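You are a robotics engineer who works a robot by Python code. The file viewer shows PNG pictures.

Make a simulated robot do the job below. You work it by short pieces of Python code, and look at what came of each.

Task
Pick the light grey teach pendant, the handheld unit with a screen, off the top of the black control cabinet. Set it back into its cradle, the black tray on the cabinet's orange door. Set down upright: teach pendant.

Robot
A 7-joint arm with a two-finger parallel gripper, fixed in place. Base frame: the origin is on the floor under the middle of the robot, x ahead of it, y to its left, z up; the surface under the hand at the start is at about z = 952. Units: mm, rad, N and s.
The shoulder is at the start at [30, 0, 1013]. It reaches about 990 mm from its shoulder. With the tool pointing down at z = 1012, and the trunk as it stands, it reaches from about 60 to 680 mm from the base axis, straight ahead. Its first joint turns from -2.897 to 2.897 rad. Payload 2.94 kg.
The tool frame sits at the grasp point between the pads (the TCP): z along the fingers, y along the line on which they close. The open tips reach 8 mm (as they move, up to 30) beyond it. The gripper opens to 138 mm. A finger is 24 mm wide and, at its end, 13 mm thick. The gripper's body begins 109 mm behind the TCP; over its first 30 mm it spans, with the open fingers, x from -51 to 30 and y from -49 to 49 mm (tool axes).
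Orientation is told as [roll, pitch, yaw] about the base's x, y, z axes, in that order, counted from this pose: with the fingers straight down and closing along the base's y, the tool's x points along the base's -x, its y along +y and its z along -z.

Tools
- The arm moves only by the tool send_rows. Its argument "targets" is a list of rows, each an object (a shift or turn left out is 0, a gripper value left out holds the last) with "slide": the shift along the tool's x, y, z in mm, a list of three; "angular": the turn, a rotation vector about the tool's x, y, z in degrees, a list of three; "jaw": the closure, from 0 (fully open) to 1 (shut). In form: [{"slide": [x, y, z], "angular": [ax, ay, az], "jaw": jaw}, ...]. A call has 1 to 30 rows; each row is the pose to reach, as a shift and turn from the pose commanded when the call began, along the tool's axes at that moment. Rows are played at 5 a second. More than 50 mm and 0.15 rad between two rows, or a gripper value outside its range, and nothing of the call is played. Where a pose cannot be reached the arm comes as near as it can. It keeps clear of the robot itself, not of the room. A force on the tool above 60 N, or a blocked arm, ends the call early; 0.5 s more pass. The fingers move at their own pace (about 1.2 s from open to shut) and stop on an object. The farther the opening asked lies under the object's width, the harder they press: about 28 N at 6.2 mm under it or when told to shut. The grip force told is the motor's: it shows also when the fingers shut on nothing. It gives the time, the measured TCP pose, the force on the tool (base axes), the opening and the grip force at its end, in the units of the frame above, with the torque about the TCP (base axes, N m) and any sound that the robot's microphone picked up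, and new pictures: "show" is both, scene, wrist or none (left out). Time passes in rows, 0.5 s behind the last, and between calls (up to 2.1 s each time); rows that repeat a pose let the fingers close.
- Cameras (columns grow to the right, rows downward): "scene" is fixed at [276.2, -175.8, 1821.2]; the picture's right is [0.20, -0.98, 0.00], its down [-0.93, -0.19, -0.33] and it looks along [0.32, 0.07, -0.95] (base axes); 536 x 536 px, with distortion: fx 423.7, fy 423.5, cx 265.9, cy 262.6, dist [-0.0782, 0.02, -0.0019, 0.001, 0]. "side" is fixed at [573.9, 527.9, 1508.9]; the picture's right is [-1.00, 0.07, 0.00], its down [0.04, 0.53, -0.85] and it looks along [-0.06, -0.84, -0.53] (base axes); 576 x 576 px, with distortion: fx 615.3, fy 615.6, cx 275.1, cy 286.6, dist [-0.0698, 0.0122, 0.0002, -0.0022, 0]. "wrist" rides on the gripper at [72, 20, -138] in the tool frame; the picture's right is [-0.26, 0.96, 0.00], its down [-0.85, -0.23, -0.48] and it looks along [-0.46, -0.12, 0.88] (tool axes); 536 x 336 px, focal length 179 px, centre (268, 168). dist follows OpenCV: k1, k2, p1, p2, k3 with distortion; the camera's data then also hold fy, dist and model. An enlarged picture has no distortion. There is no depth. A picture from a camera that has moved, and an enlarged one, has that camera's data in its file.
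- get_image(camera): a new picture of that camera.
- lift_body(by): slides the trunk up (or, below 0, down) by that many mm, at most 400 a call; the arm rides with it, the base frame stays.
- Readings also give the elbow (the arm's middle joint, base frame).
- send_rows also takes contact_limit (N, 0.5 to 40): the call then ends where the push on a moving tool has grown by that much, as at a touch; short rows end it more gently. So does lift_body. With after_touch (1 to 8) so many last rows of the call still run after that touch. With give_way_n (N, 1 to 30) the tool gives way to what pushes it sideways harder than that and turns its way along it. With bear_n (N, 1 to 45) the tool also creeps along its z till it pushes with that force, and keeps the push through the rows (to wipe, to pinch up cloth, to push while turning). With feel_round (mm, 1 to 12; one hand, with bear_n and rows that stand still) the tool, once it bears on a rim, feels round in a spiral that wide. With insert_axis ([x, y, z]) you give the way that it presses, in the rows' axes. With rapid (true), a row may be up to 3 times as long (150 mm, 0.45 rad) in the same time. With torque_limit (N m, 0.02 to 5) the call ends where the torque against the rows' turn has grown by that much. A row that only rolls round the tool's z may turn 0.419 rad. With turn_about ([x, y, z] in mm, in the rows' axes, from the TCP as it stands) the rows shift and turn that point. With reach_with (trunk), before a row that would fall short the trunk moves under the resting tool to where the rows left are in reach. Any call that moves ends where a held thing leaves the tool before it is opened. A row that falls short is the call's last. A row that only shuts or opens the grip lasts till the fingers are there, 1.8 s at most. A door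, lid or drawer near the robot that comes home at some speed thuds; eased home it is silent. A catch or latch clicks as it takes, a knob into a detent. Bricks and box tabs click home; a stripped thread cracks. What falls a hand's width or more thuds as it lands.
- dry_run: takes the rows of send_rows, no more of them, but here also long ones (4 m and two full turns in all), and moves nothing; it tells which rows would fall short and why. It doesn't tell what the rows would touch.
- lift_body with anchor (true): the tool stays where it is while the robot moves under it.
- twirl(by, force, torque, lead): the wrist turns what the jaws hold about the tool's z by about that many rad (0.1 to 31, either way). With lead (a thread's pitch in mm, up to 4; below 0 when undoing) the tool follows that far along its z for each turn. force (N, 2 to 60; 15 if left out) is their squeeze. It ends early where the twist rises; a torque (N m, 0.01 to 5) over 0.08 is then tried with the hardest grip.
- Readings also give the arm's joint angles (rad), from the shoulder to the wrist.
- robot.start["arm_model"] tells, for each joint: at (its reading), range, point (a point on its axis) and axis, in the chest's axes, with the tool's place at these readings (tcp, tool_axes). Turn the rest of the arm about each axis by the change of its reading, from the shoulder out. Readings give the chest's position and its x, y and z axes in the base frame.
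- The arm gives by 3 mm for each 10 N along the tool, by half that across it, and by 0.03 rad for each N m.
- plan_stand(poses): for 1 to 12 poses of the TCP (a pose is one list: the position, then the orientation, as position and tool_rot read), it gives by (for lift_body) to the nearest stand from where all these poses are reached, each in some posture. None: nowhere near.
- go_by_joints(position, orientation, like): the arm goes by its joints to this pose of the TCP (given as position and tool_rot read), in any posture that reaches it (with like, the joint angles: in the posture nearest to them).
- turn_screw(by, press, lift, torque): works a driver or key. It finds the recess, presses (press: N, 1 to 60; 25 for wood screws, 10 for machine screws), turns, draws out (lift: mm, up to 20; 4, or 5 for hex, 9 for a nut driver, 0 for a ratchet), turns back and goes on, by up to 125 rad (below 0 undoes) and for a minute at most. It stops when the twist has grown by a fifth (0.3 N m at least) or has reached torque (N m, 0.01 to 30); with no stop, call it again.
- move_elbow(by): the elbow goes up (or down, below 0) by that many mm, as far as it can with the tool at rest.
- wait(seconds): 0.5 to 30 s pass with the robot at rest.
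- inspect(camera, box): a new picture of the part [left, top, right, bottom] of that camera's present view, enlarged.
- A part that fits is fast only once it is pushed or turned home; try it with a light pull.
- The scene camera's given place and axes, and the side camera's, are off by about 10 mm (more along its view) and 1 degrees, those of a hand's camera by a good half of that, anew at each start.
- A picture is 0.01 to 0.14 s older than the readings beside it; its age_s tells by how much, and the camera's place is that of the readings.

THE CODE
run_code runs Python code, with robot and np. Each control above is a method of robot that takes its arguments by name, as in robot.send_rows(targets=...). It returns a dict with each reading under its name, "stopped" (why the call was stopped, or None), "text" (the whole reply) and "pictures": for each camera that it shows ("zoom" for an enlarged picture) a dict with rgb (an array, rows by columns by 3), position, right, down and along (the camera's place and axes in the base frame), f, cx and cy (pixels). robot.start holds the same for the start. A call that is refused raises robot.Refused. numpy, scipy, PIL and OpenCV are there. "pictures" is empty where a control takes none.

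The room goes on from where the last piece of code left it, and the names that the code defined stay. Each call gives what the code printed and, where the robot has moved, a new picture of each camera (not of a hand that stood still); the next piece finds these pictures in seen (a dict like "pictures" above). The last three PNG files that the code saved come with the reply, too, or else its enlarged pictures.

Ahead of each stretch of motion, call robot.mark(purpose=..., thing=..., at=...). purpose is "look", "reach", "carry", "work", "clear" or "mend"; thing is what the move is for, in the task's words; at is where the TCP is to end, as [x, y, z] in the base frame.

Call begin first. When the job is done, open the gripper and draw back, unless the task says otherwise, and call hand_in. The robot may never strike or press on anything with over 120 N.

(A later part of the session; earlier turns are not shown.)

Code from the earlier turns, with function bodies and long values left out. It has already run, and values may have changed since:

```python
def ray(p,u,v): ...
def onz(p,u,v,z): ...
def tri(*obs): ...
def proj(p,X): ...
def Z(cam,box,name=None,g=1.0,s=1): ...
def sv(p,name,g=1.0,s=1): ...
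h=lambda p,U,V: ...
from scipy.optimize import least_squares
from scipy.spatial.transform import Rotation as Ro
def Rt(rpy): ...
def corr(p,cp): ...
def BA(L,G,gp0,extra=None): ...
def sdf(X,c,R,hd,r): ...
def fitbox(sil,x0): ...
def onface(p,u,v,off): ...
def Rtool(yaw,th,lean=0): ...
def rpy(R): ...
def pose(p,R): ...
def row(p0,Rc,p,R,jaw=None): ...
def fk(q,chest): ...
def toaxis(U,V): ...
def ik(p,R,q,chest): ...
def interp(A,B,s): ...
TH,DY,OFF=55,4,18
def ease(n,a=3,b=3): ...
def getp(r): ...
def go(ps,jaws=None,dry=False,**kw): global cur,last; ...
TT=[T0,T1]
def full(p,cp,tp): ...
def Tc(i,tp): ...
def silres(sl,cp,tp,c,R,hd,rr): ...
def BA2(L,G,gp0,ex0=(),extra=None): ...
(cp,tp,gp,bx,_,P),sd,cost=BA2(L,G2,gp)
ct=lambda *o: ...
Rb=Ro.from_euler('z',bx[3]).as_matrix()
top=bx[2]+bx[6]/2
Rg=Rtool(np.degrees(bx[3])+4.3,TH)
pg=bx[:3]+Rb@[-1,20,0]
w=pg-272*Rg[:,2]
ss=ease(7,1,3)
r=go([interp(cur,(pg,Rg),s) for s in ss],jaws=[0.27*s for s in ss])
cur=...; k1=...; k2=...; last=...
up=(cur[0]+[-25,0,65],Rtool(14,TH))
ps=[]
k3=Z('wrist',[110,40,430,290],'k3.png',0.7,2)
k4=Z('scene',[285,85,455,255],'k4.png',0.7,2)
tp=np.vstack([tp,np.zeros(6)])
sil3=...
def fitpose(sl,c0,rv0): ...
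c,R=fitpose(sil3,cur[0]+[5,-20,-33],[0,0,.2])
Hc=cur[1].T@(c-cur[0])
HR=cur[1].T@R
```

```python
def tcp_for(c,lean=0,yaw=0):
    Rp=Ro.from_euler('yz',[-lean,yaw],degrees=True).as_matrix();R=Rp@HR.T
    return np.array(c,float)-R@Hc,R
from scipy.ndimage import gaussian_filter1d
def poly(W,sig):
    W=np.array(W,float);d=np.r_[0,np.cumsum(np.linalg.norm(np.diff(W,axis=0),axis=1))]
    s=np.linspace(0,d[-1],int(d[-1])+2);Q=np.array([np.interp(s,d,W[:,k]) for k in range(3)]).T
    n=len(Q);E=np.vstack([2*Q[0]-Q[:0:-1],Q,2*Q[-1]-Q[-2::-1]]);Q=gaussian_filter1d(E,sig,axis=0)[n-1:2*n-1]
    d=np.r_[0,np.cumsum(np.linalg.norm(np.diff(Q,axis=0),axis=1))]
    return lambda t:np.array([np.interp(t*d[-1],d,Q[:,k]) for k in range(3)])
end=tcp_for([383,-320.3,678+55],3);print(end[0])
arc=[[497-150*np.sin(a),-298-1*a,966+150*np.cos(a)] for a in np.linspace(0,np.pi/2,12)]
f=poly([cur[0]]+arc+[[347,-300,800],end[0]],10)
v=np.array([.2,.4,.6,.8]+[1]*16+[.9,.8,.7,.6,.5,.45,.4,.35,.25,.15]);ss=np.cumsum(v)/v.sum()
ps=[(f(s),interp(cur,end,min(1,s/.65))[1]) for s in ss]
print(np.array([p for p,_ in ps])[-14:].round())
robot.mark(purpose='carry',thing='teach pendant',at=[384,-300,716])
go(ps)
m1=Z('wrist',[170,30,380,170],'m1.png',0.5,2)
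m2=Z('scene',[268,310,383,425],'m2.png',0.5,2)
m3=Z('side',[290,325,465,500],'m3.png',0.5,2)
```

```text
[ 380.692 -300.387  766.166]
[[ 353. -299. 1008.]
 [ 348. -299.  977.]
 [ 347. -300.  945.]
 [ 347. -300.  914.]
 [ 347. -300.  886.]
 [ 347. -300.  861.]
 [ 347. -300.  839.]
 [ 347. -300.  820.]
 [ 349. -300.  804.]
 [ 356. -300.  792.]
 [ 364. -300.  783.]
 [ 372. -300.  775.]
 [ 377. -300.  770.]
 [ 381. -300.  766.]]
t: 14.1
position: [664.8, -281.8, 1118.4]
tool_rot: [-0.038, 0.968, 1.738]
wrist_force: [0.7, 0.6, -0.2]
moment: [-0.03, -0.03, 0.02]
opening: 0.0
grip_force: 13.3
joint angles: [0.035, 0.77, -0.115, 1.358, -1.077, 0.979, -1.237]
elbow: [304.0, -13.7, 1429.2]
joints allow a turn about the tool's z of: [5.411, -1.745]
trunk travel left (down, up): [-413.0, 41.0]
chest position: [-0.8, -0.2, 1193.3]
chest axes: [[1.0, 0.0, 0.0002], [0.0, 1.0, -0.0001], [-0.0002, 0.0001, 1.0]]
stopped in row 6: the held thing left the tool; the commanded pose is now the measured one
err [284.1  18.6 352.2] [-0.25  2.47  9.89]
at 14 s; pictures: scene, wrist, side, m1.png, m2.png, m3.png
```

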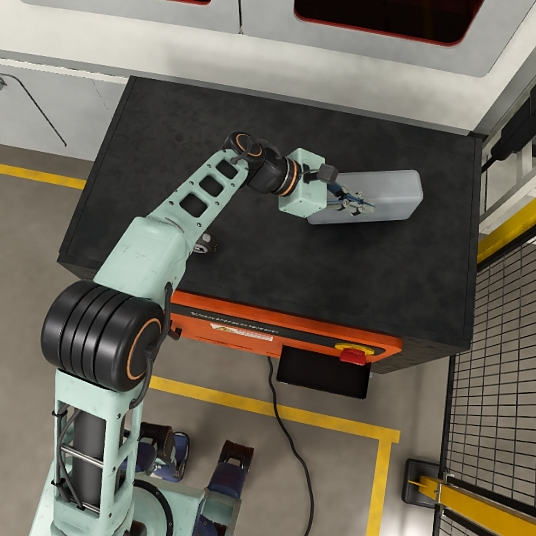

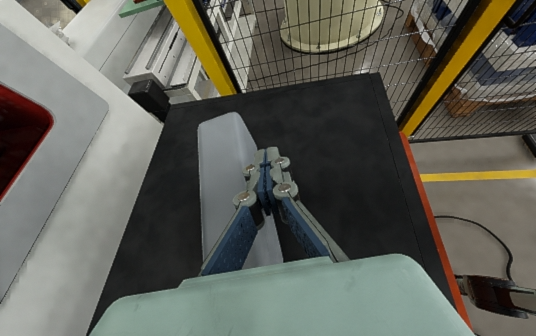

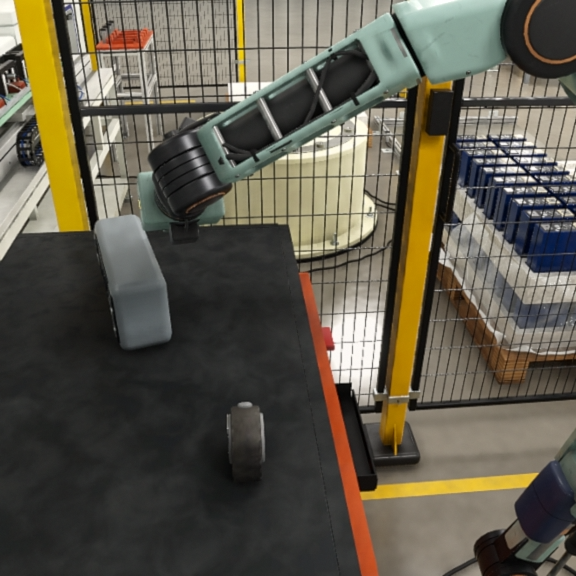

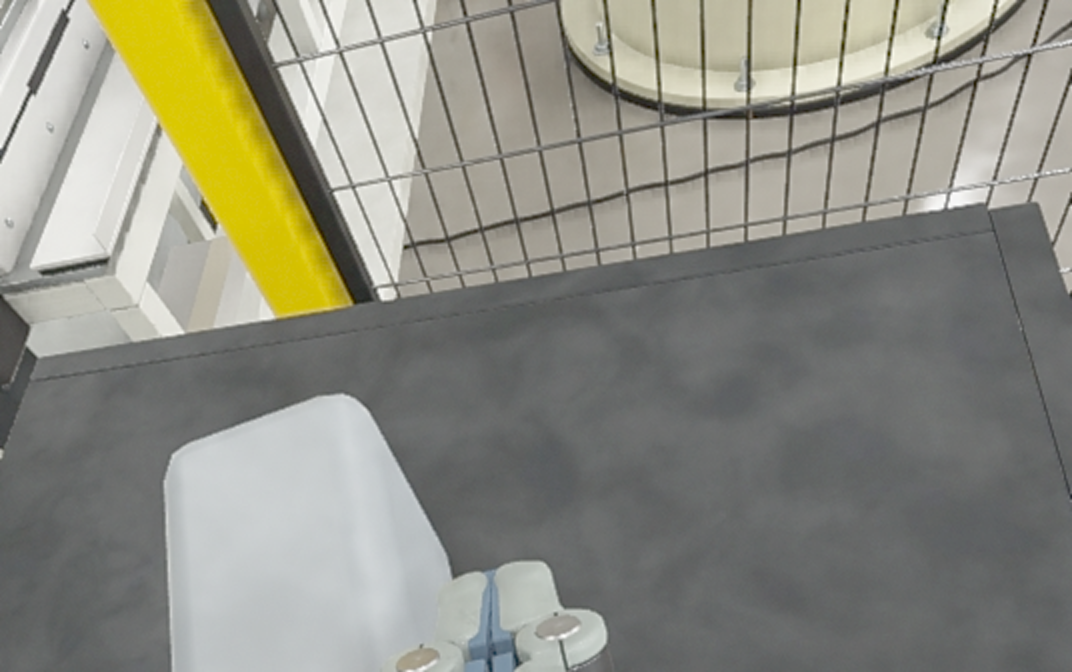

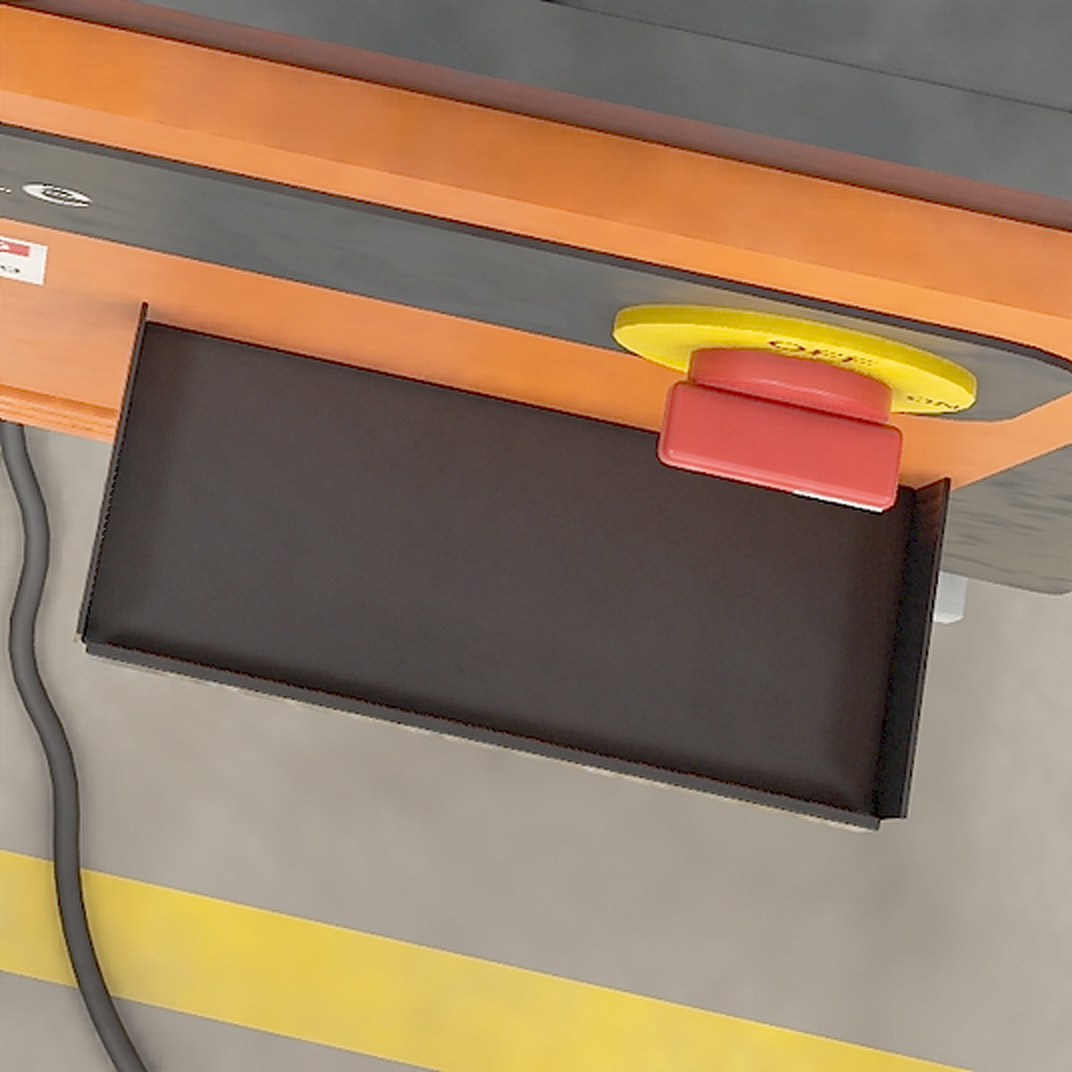

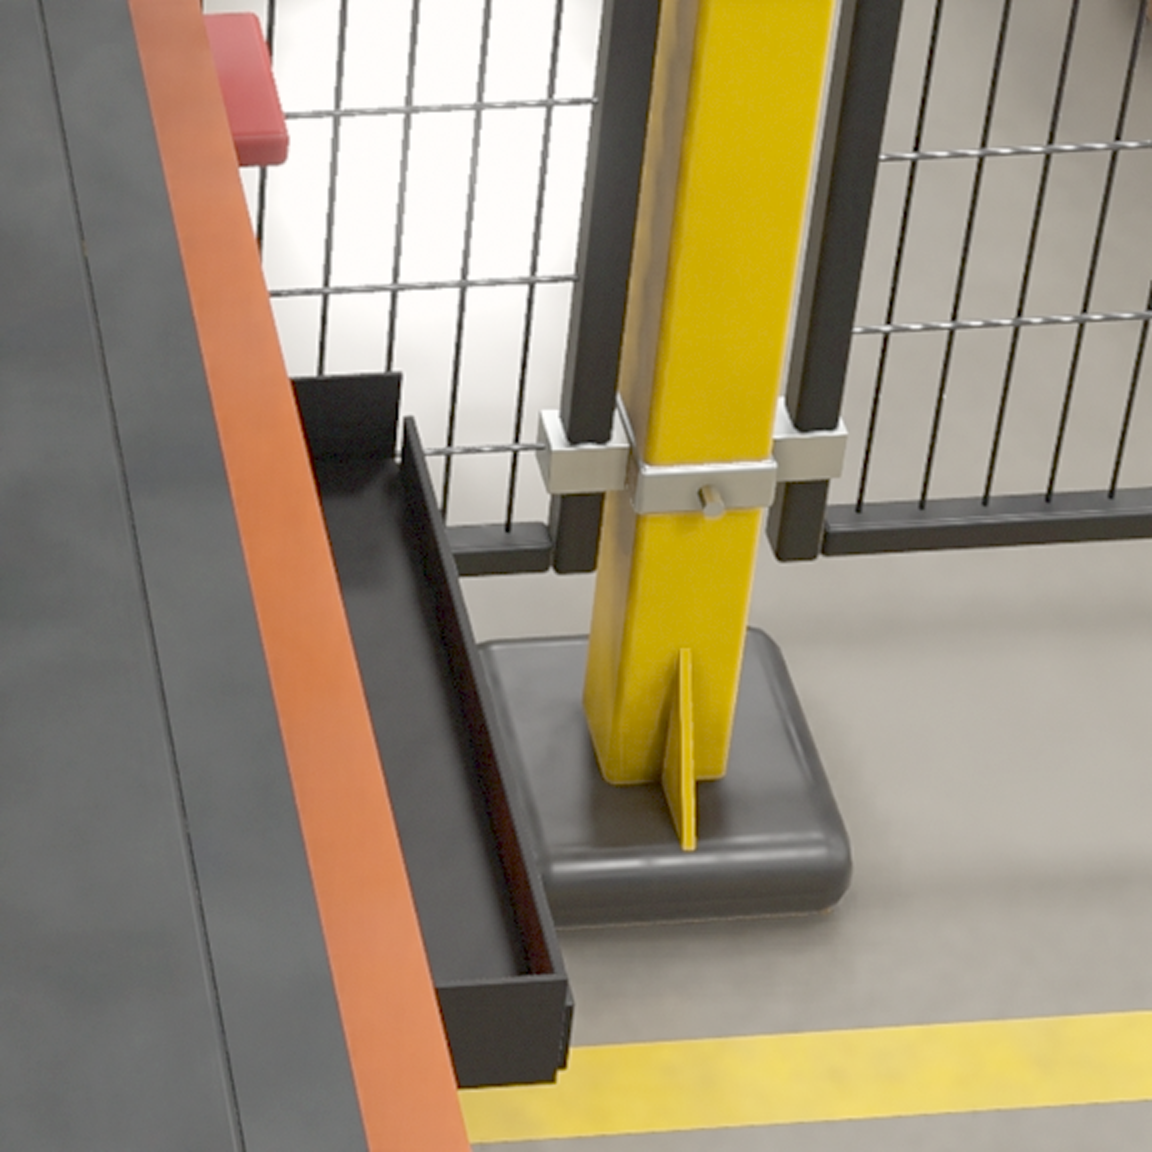

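```python
n1=Z('scene',[298,135,430,260],'n1.png',0.7,2)
n2=Z('side',[60,205,210,360],'n2.png',0.7,2)
n3=Z('wrist',[130,100,370,280],'n3.png',0.7,2)
n1['cam']=0;n2['cam']=1;n3['cam']=2;m1['cam']=2
TT.append(cur);n3['ti']=m1['ti']=3;tp=np.vstack([tp,np.zeros(6)])
print({k:v for k,v in last.items() if k not in('pictures','text')})
```

```text
{'stopped': 'stopped in row 6: the held thing left the tool; the commanded pose is now the measured one', 't': 14.1, 'position': [664.8, -281.8, 1118.4], 'tool_rot': [-0.038, 0.968, 1.738], 'wrist_force': [0.7, 0.6, -0.2], 'moment': [-0.03, -0.03, 0.02], 'opening': 0.0, 'grip_force': 13.3, 'joint angles': [0.035, 0.77, -0.115, 1.358, -1.077, 0.979, -1.237], 'elbow': [304.0, -13.7, 1429.2], "joints allow a turn about the tool's z of": [5.411, -1.745], 'trunk travel left (down, up)': [-413.0, 41.0], 'chest position': [-0.8, -0.2, 1193.3], 'chest axes': [[1.0, 0.0, 0.0002], [0.0, 1.0, -0.0001], [-0.0002, 0.0001, 1.0]], 'stopped in row 6': 'the held thing left the tool; the commanded pose is now the measured one'}
at 14 s; pictures: n1.png, n2.png, n3.png
```

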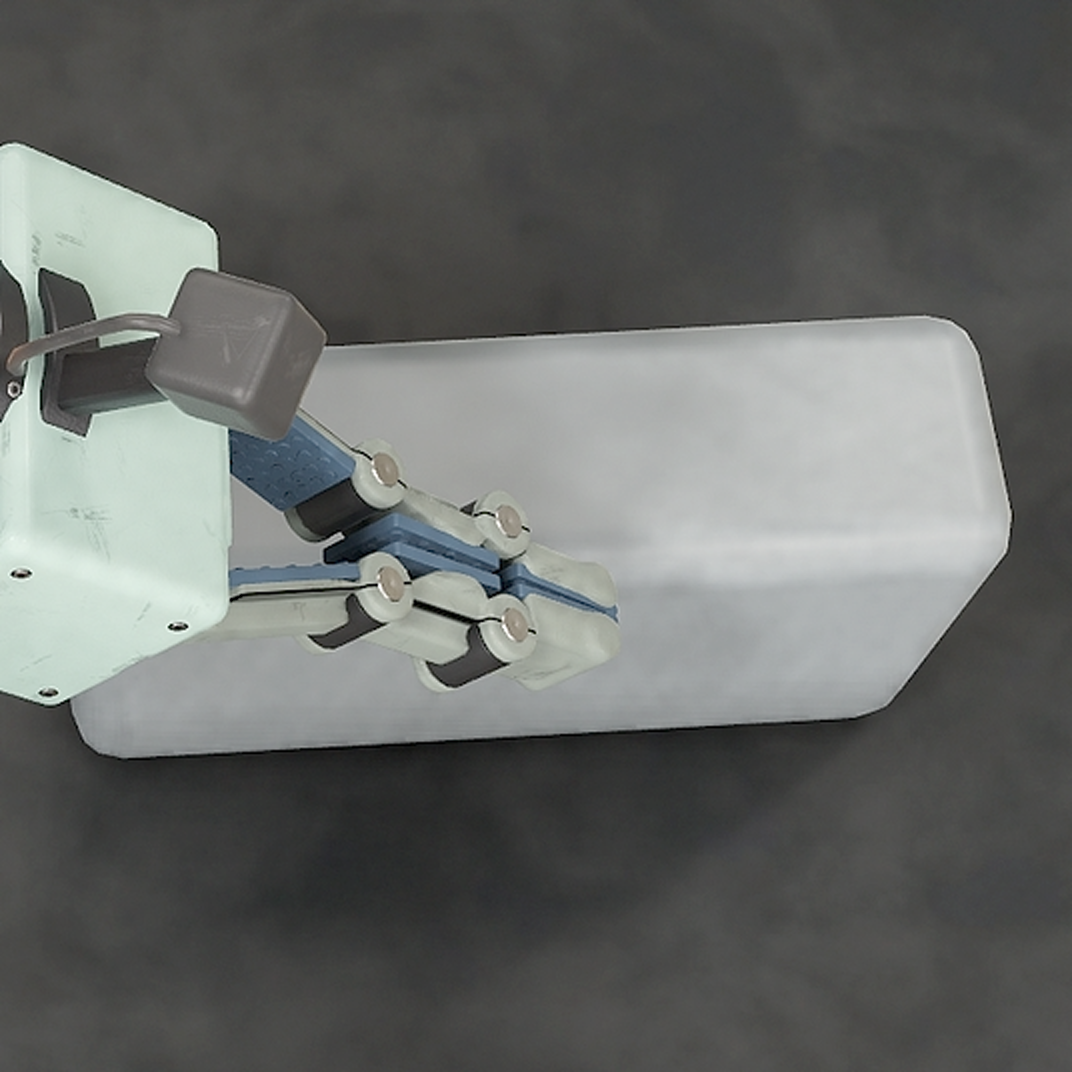

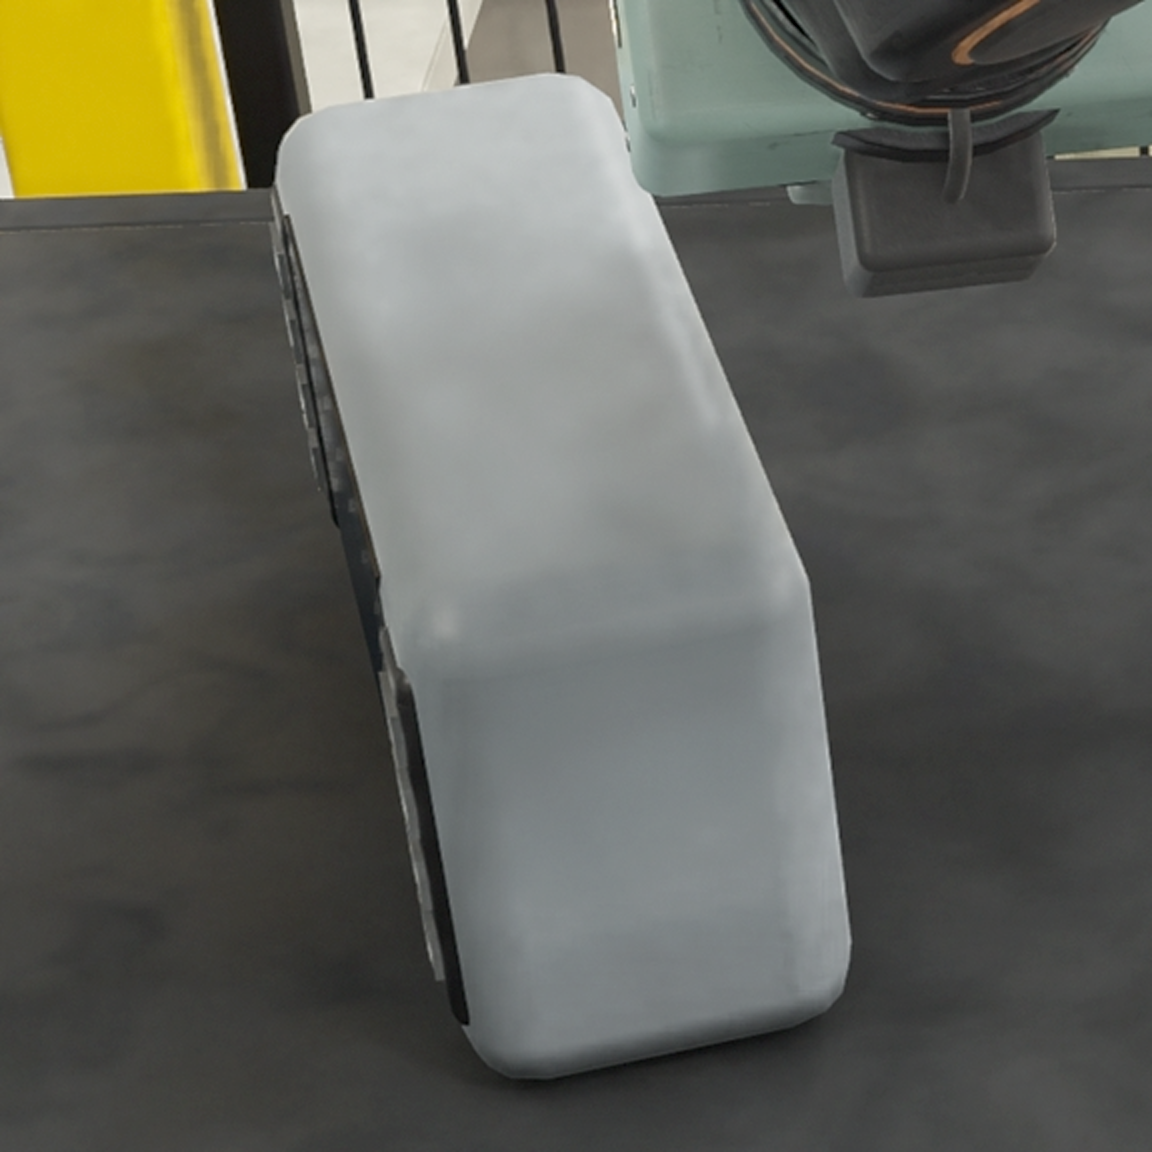

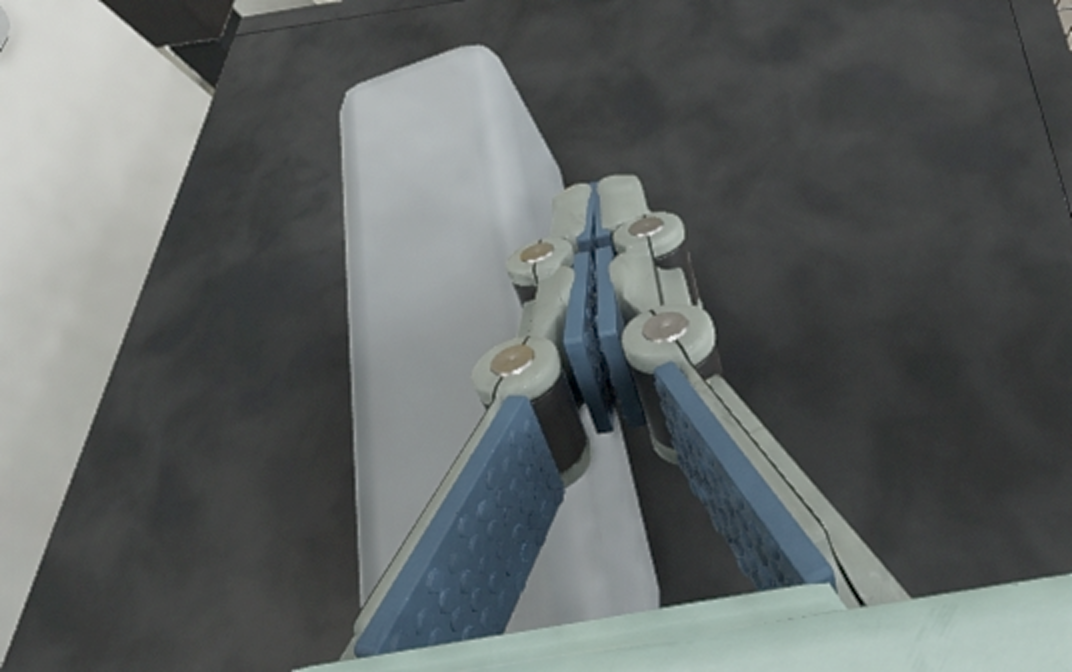

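```python
sil4=[(n1,[(335,346),(620,331),(922,316),(955,322),(975,345),(1013,512),(1008,550),(950,628),(887,707),(855,717),(500,739),(128,759),(98,753),(76,730)]),
(n2,[(303,117),(535,73),(575,76),(610,100),(720,375),(808,575),(851,945),(843,990),(815,1018),(550,1079),(510,1076),(478,1052),(279,150)]),
(m1,[(190,443),(318,396),(348,395),(368,410),(445,550),(173,665),(164,487),(172,457)])]
c,R=fitpose(sil4,[735,-300,1019],[0,0,.24])
e=Ro.from_matrix(R).as_euler('xyz',degrees=True);print(c,e)
cB,yawB=c,e[2]
```

```text
[-0.1 -0.2 -0.5 -0.1 -0.   0.3  0.4  0.5  0.4 -0.   0.4 -0.  -0.   0.3 -0.   0.7  0.3  0.7 -0.6  0.3 -0.4 -0.2  0.   0.  -0.1 -0.2 -0.8 -0.4 -0.6
 -0.9 -1.  -1.3  0.8  1.2  0.2]
[ 737.29  -295.728 1019.167] [ 0.194  0.47  15.975]
at 14 s; pictures: none, as the robot has not moved
```

```python
TH=40
Rb=Ro.from_euler('z',15.8,degrees=True).as_matrix()
Rg=Rtool(15.8,TH);pg=cB+Rb@[0.3,7,0];pg[2]=top-32
robot.mark(purpose='mend',thing='teach pendant',at=[float(a) for a in pg])
ab=pg+Rb@[0,18,0];ab[2]=1122
ps=[interp(cur,(ab,Rg),s) for s in [.12,.34,.6,.82,.95]]+[interp((ab,Rg),(pg,Rg),s) for s in [.06,.22,.46,.7,.87,.96,1]]
r=go(ps,jaws=[0.22]*len(ps))
if r and not r['stopped'] and np.linalg.norm(cur[0]-pg)<4:
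    last=robot.send_rows(targets=[{'jaw':1.0}]);cur=getp(last);print(last['text'])
    k1=Z('wrist',[110,10,430,290],'k1.png',0.7,2)
    k2=Z('scene',[290,110,440,260],'k2.png',0.7,2)
```

```text
t: 16.7
position: [735.2, -289.8, 1041.0]
tool_rot: [-0.002, 0.699, 1.848]
wrist_force: [-0.1, -1.0, 0.4]
moment: [0.01, -0.01, 0.01]
opening: 107.1
grip_force: 0.0
joint angles: [0.209, 1.047, 0.063, 0.888, -0.813, 1.016, -1.656]
elbow: [352.9, -67.8, 1342.5]
joints allow a turn about the tool's z of: [5.061, -1.396]
trunk travel left (down, up): [-413.0, 41.0]
chest position: [-0.6, -0.3, 1193.3]
chest axes: [[1.0, 0.0, 0.0], [0.0, 1.0, 0.0], [0.0, 0.0, 1.0]]
err [-0.5 -0.9 -1.3] [-0.02 -0.1   0.16]
t: 18.0
position: [734.9, -289.9, 1041.1]
tool_rot: [0.0, 0.697, 1.848]
wrist_force: [0.3, 1.0, 0.7]
mean force: [0.02, -0.1, -0.06]
moment: [0.03, -0.16, 0.21]
opening: 74.9
grip_force: 27.6
joint angles: [0.209, 1.047, 0.063, 0.888, -0.813, 1.018, -1.656]
elbow: [352.9, -67.8, 1342.5]
joints allow a turn about the tool's z of: [5.061, -1.396]
trunk travel left (down, up): [-413.0, 41.0]
chest position: [-0.6, -0.3, 1193.3]
chest axes: [[1.0, 0.0, 0.0], [0.0, 1.0, 0.0], [0.0, 0.0, 1.0]]
at 18 s; pictures: scene, wrist, side, k1.png, k2.png
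```

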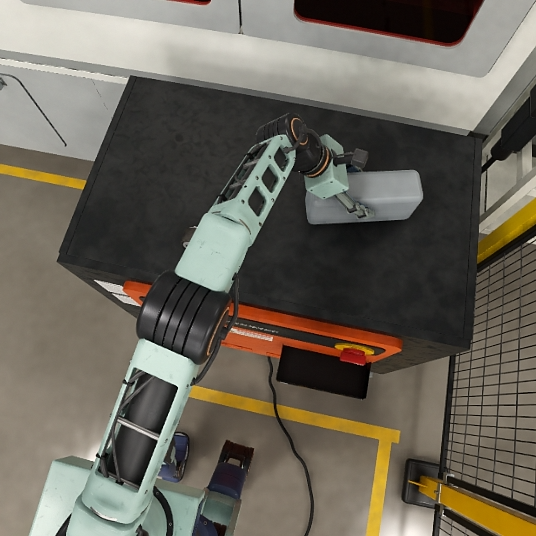

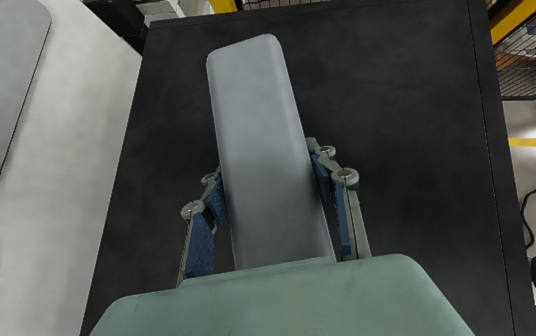

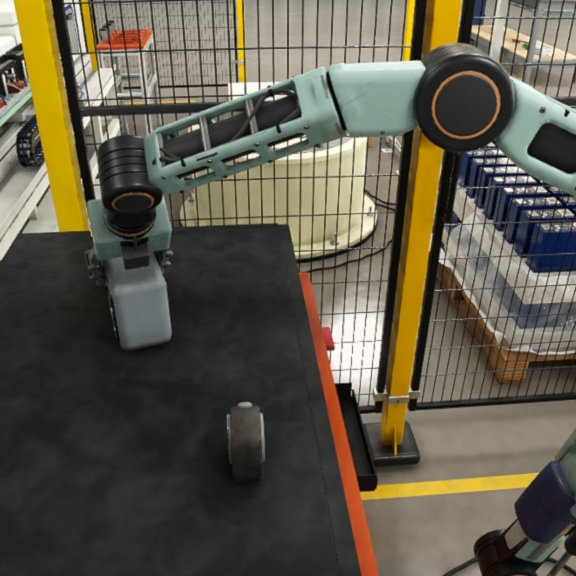

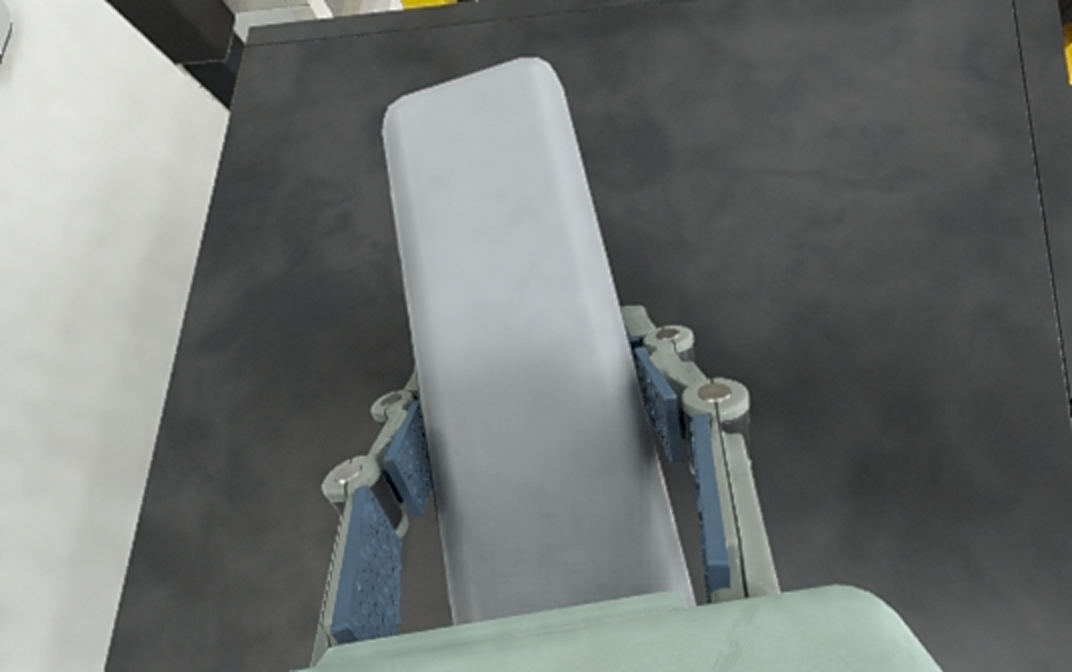

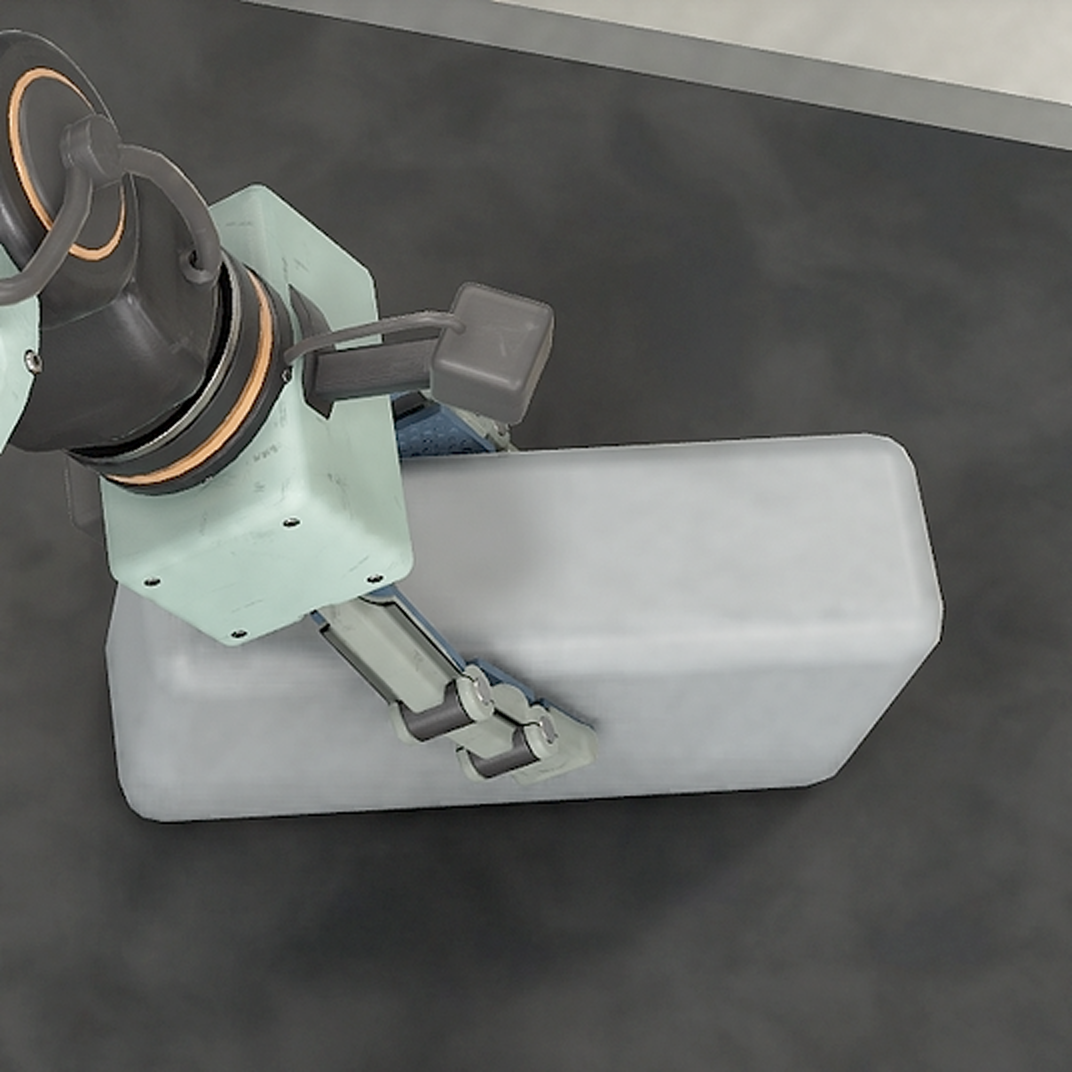

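```python
robot.mark(purpose='mend',thing='teach pendant',at=[float(a) for a in cur[0]])
g0=cur
r=go([(g0[0]+[0,0,-d],g0[1]) for d in [1.5,3,4.3,5.3,5.3,5.3,5.3,5.3]],jaws=[1.0]*8)
cmd=(g0[0]+[0,0,-5.3],g0[1])
k1b=Z('wrist',[110,10,430,290],'k1.png',0.7,2)
```

```text
t: 19.7
position: [734.9, -289.7, 1041.0]
tool_rot: [-0.001, 0.705, 1.849]
wrist_force: [0.6, 0.5, 5.7]
mean force: [-0.31, 0.09, 5.7]
moment: [-0.1, 0.44, -0.47]
opening: 74.9
grip_force: 27.9
joint angles: [0.206, 1.049, 0.059, 0.89, -0.817, 1.014, -1.651]
elbow: [353.7, -64.1, 1343.9]
joints allow a turn about the tool's z of: [5.061, -1.396]
trunk travel left (down, up): [-413.0, 41.0]
chest position: [-1.2, -0.0, 1193.3]
chest axes: [[1.0, 0.0, 0.0007], [0.0, 1.0, -0.0003], [-0.0007, 0.0003, 1.0]]
err [0.  0.2 5.2] [-0.43 -0.17  0.09]
at 20 s; pictures: scene, wrist, side, k1.png
```

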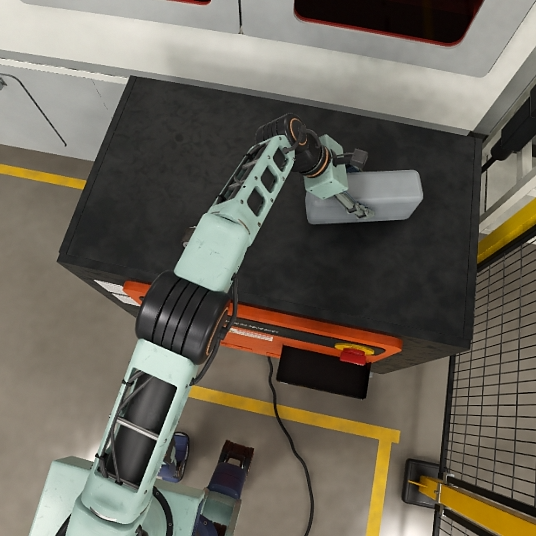

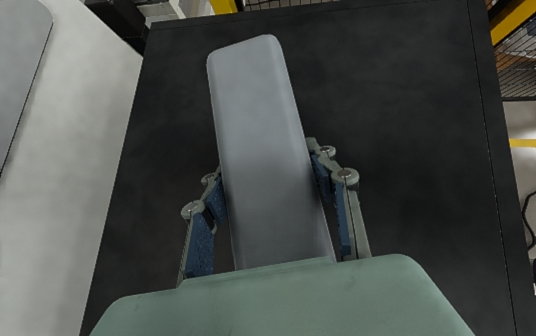

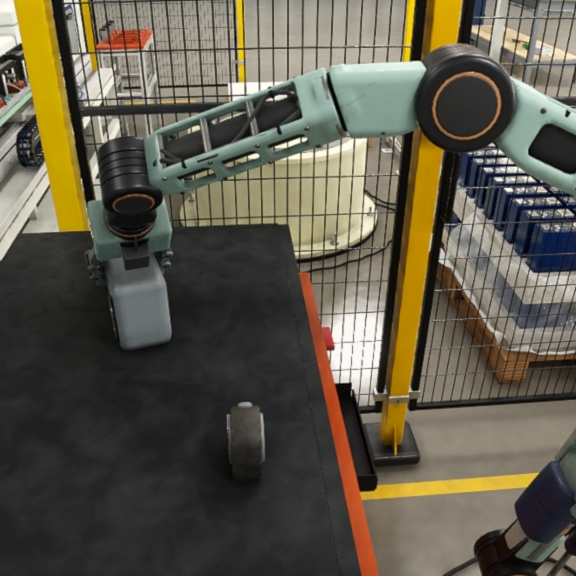

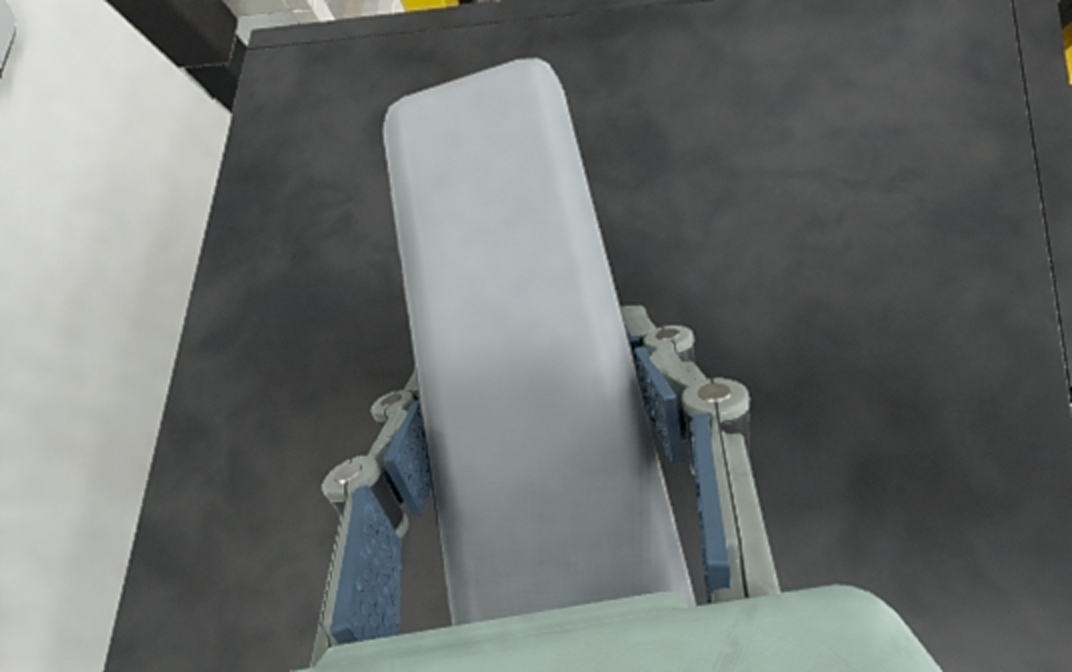

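```python
cur=cmd
r=go([(g0[0]+[0,0,-5.3-d],g0[1]) for d in [3,6,8,10,11.5,13]],jaws=[1.0]*6,contact_limit=14)
k1c=Z('wrist',[110,10,430,290],'k1.png',0.7,2)
```

```text
t: 21.2
position: [735.2, -289.8, 1040.6]
tool_rot: [-0.005, 0.712, 1.845]
wrist_force: [-3.2, 1.5, 2.6]
moment: [-0.1, -0.06, 0.03]
opening: 74.9
grip_force: 27.9
joint angles: [0.201, 1.047, 0.051, 0.897, -0.822, 1.007, -1.641]
elbow: [354.8, -62.3, 1344.9]
joints allow a turn about the tool's z of: [5.061, -1.396]
trunk travel left (down, up): [-413.0, 41.0]
chest position: [-1.2, -0.0, 1193.1]
chest axes: [[1.0, 0.0, 0.0007], [0.0, 1.0, -0.0004], [-0.0007, 0.0004, 1.0]]
stopped in row 5: the force on the tool changed by as much as was asked; the commanded pose now lies on the row's line, as far along as the tool got
err [ 0.3  0.1 17.8] [-0.77 -0.44  0.01]
at 21 s; pictures: scene, wrist, side, k1.png
```

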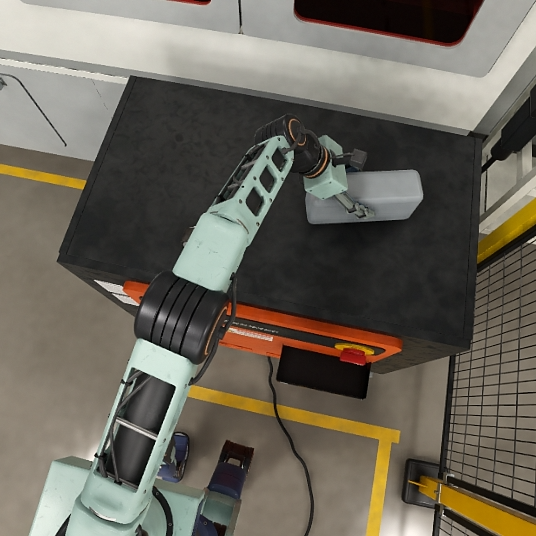

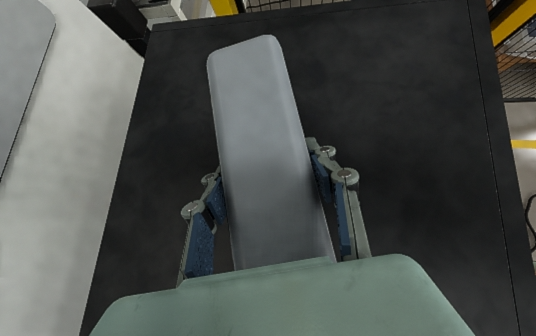

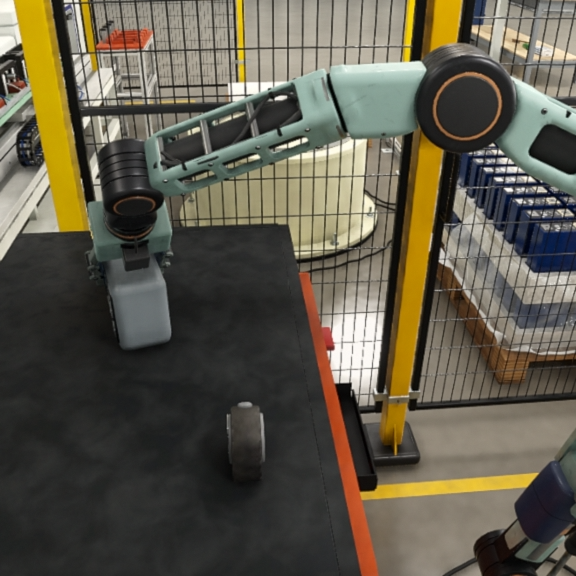

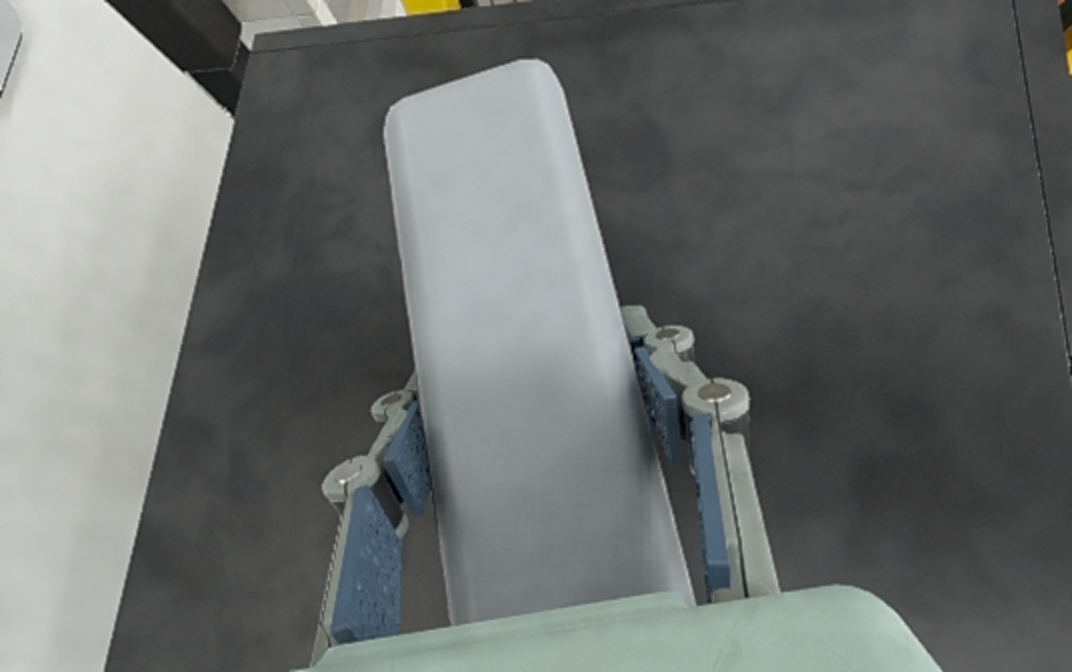

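```python
cur=(cur[0],g0[1])
robot.mark(purpose='carry',thing='teach pendant',at=[385,-314,704])
e1=(np.array([535,-312,1063.]),Rtool(0,TH))
f=poly([cur[0],[cur[0][0]-3,cur[0][1],1063],e1[0]],8)
v=np.array([.2,.3,.4,.6,.8]+[1]*7+[.8,.6,.4,.2]);ss=np.cumsum(v)/v.sum()
ps=[(f(s),interp(cur,e1,max(0,(s-.08)/.92))[1]) for s in ss]
r=go(ps,jaws=[1.0]*len(ps))
k5=Z('wrist',[110,10,430,290],'k5.png',0.7,2)
k6=Z('scene',[270,200,440,370],'k6.png',0.7,2)
k7=Z('side',[200,170,380,370],'k7.png',0.7,2)
```

```text
t: 25.5
position: [536.5, -311.4, 1062.7]
tool_rot: [0.005, 0.7, 1.575]
wrist_force: [-0.7, 0.5, -11.0]
moment: [0.08, -0.02, 0.0]
opening: 74.9
grip_force: 27.4
joint angles: [0.199, 0.607, -0.087, 1.658, -0.859, 0.88, -1.267]
elbow: [259.2, -49.5, 1468.7]
joints allow a turn about the tool's z of: [5.585, -1.92]
trunk travel left (down, up): [-413.0, 41.0]
chest position: [1.1, -0.6, 1192.6]
chest axes: [[1.0, 0.0, -0.0008], [0.0, 1.0, 0.0005], [0.0008, -0.0005, 1.0]]
err [ 1.5  0.6 -0.3] [-0.11  0.22  0.06]
at 25 s; pictures: scene, wrist, side, k5.png, k6.png, k7.png
```

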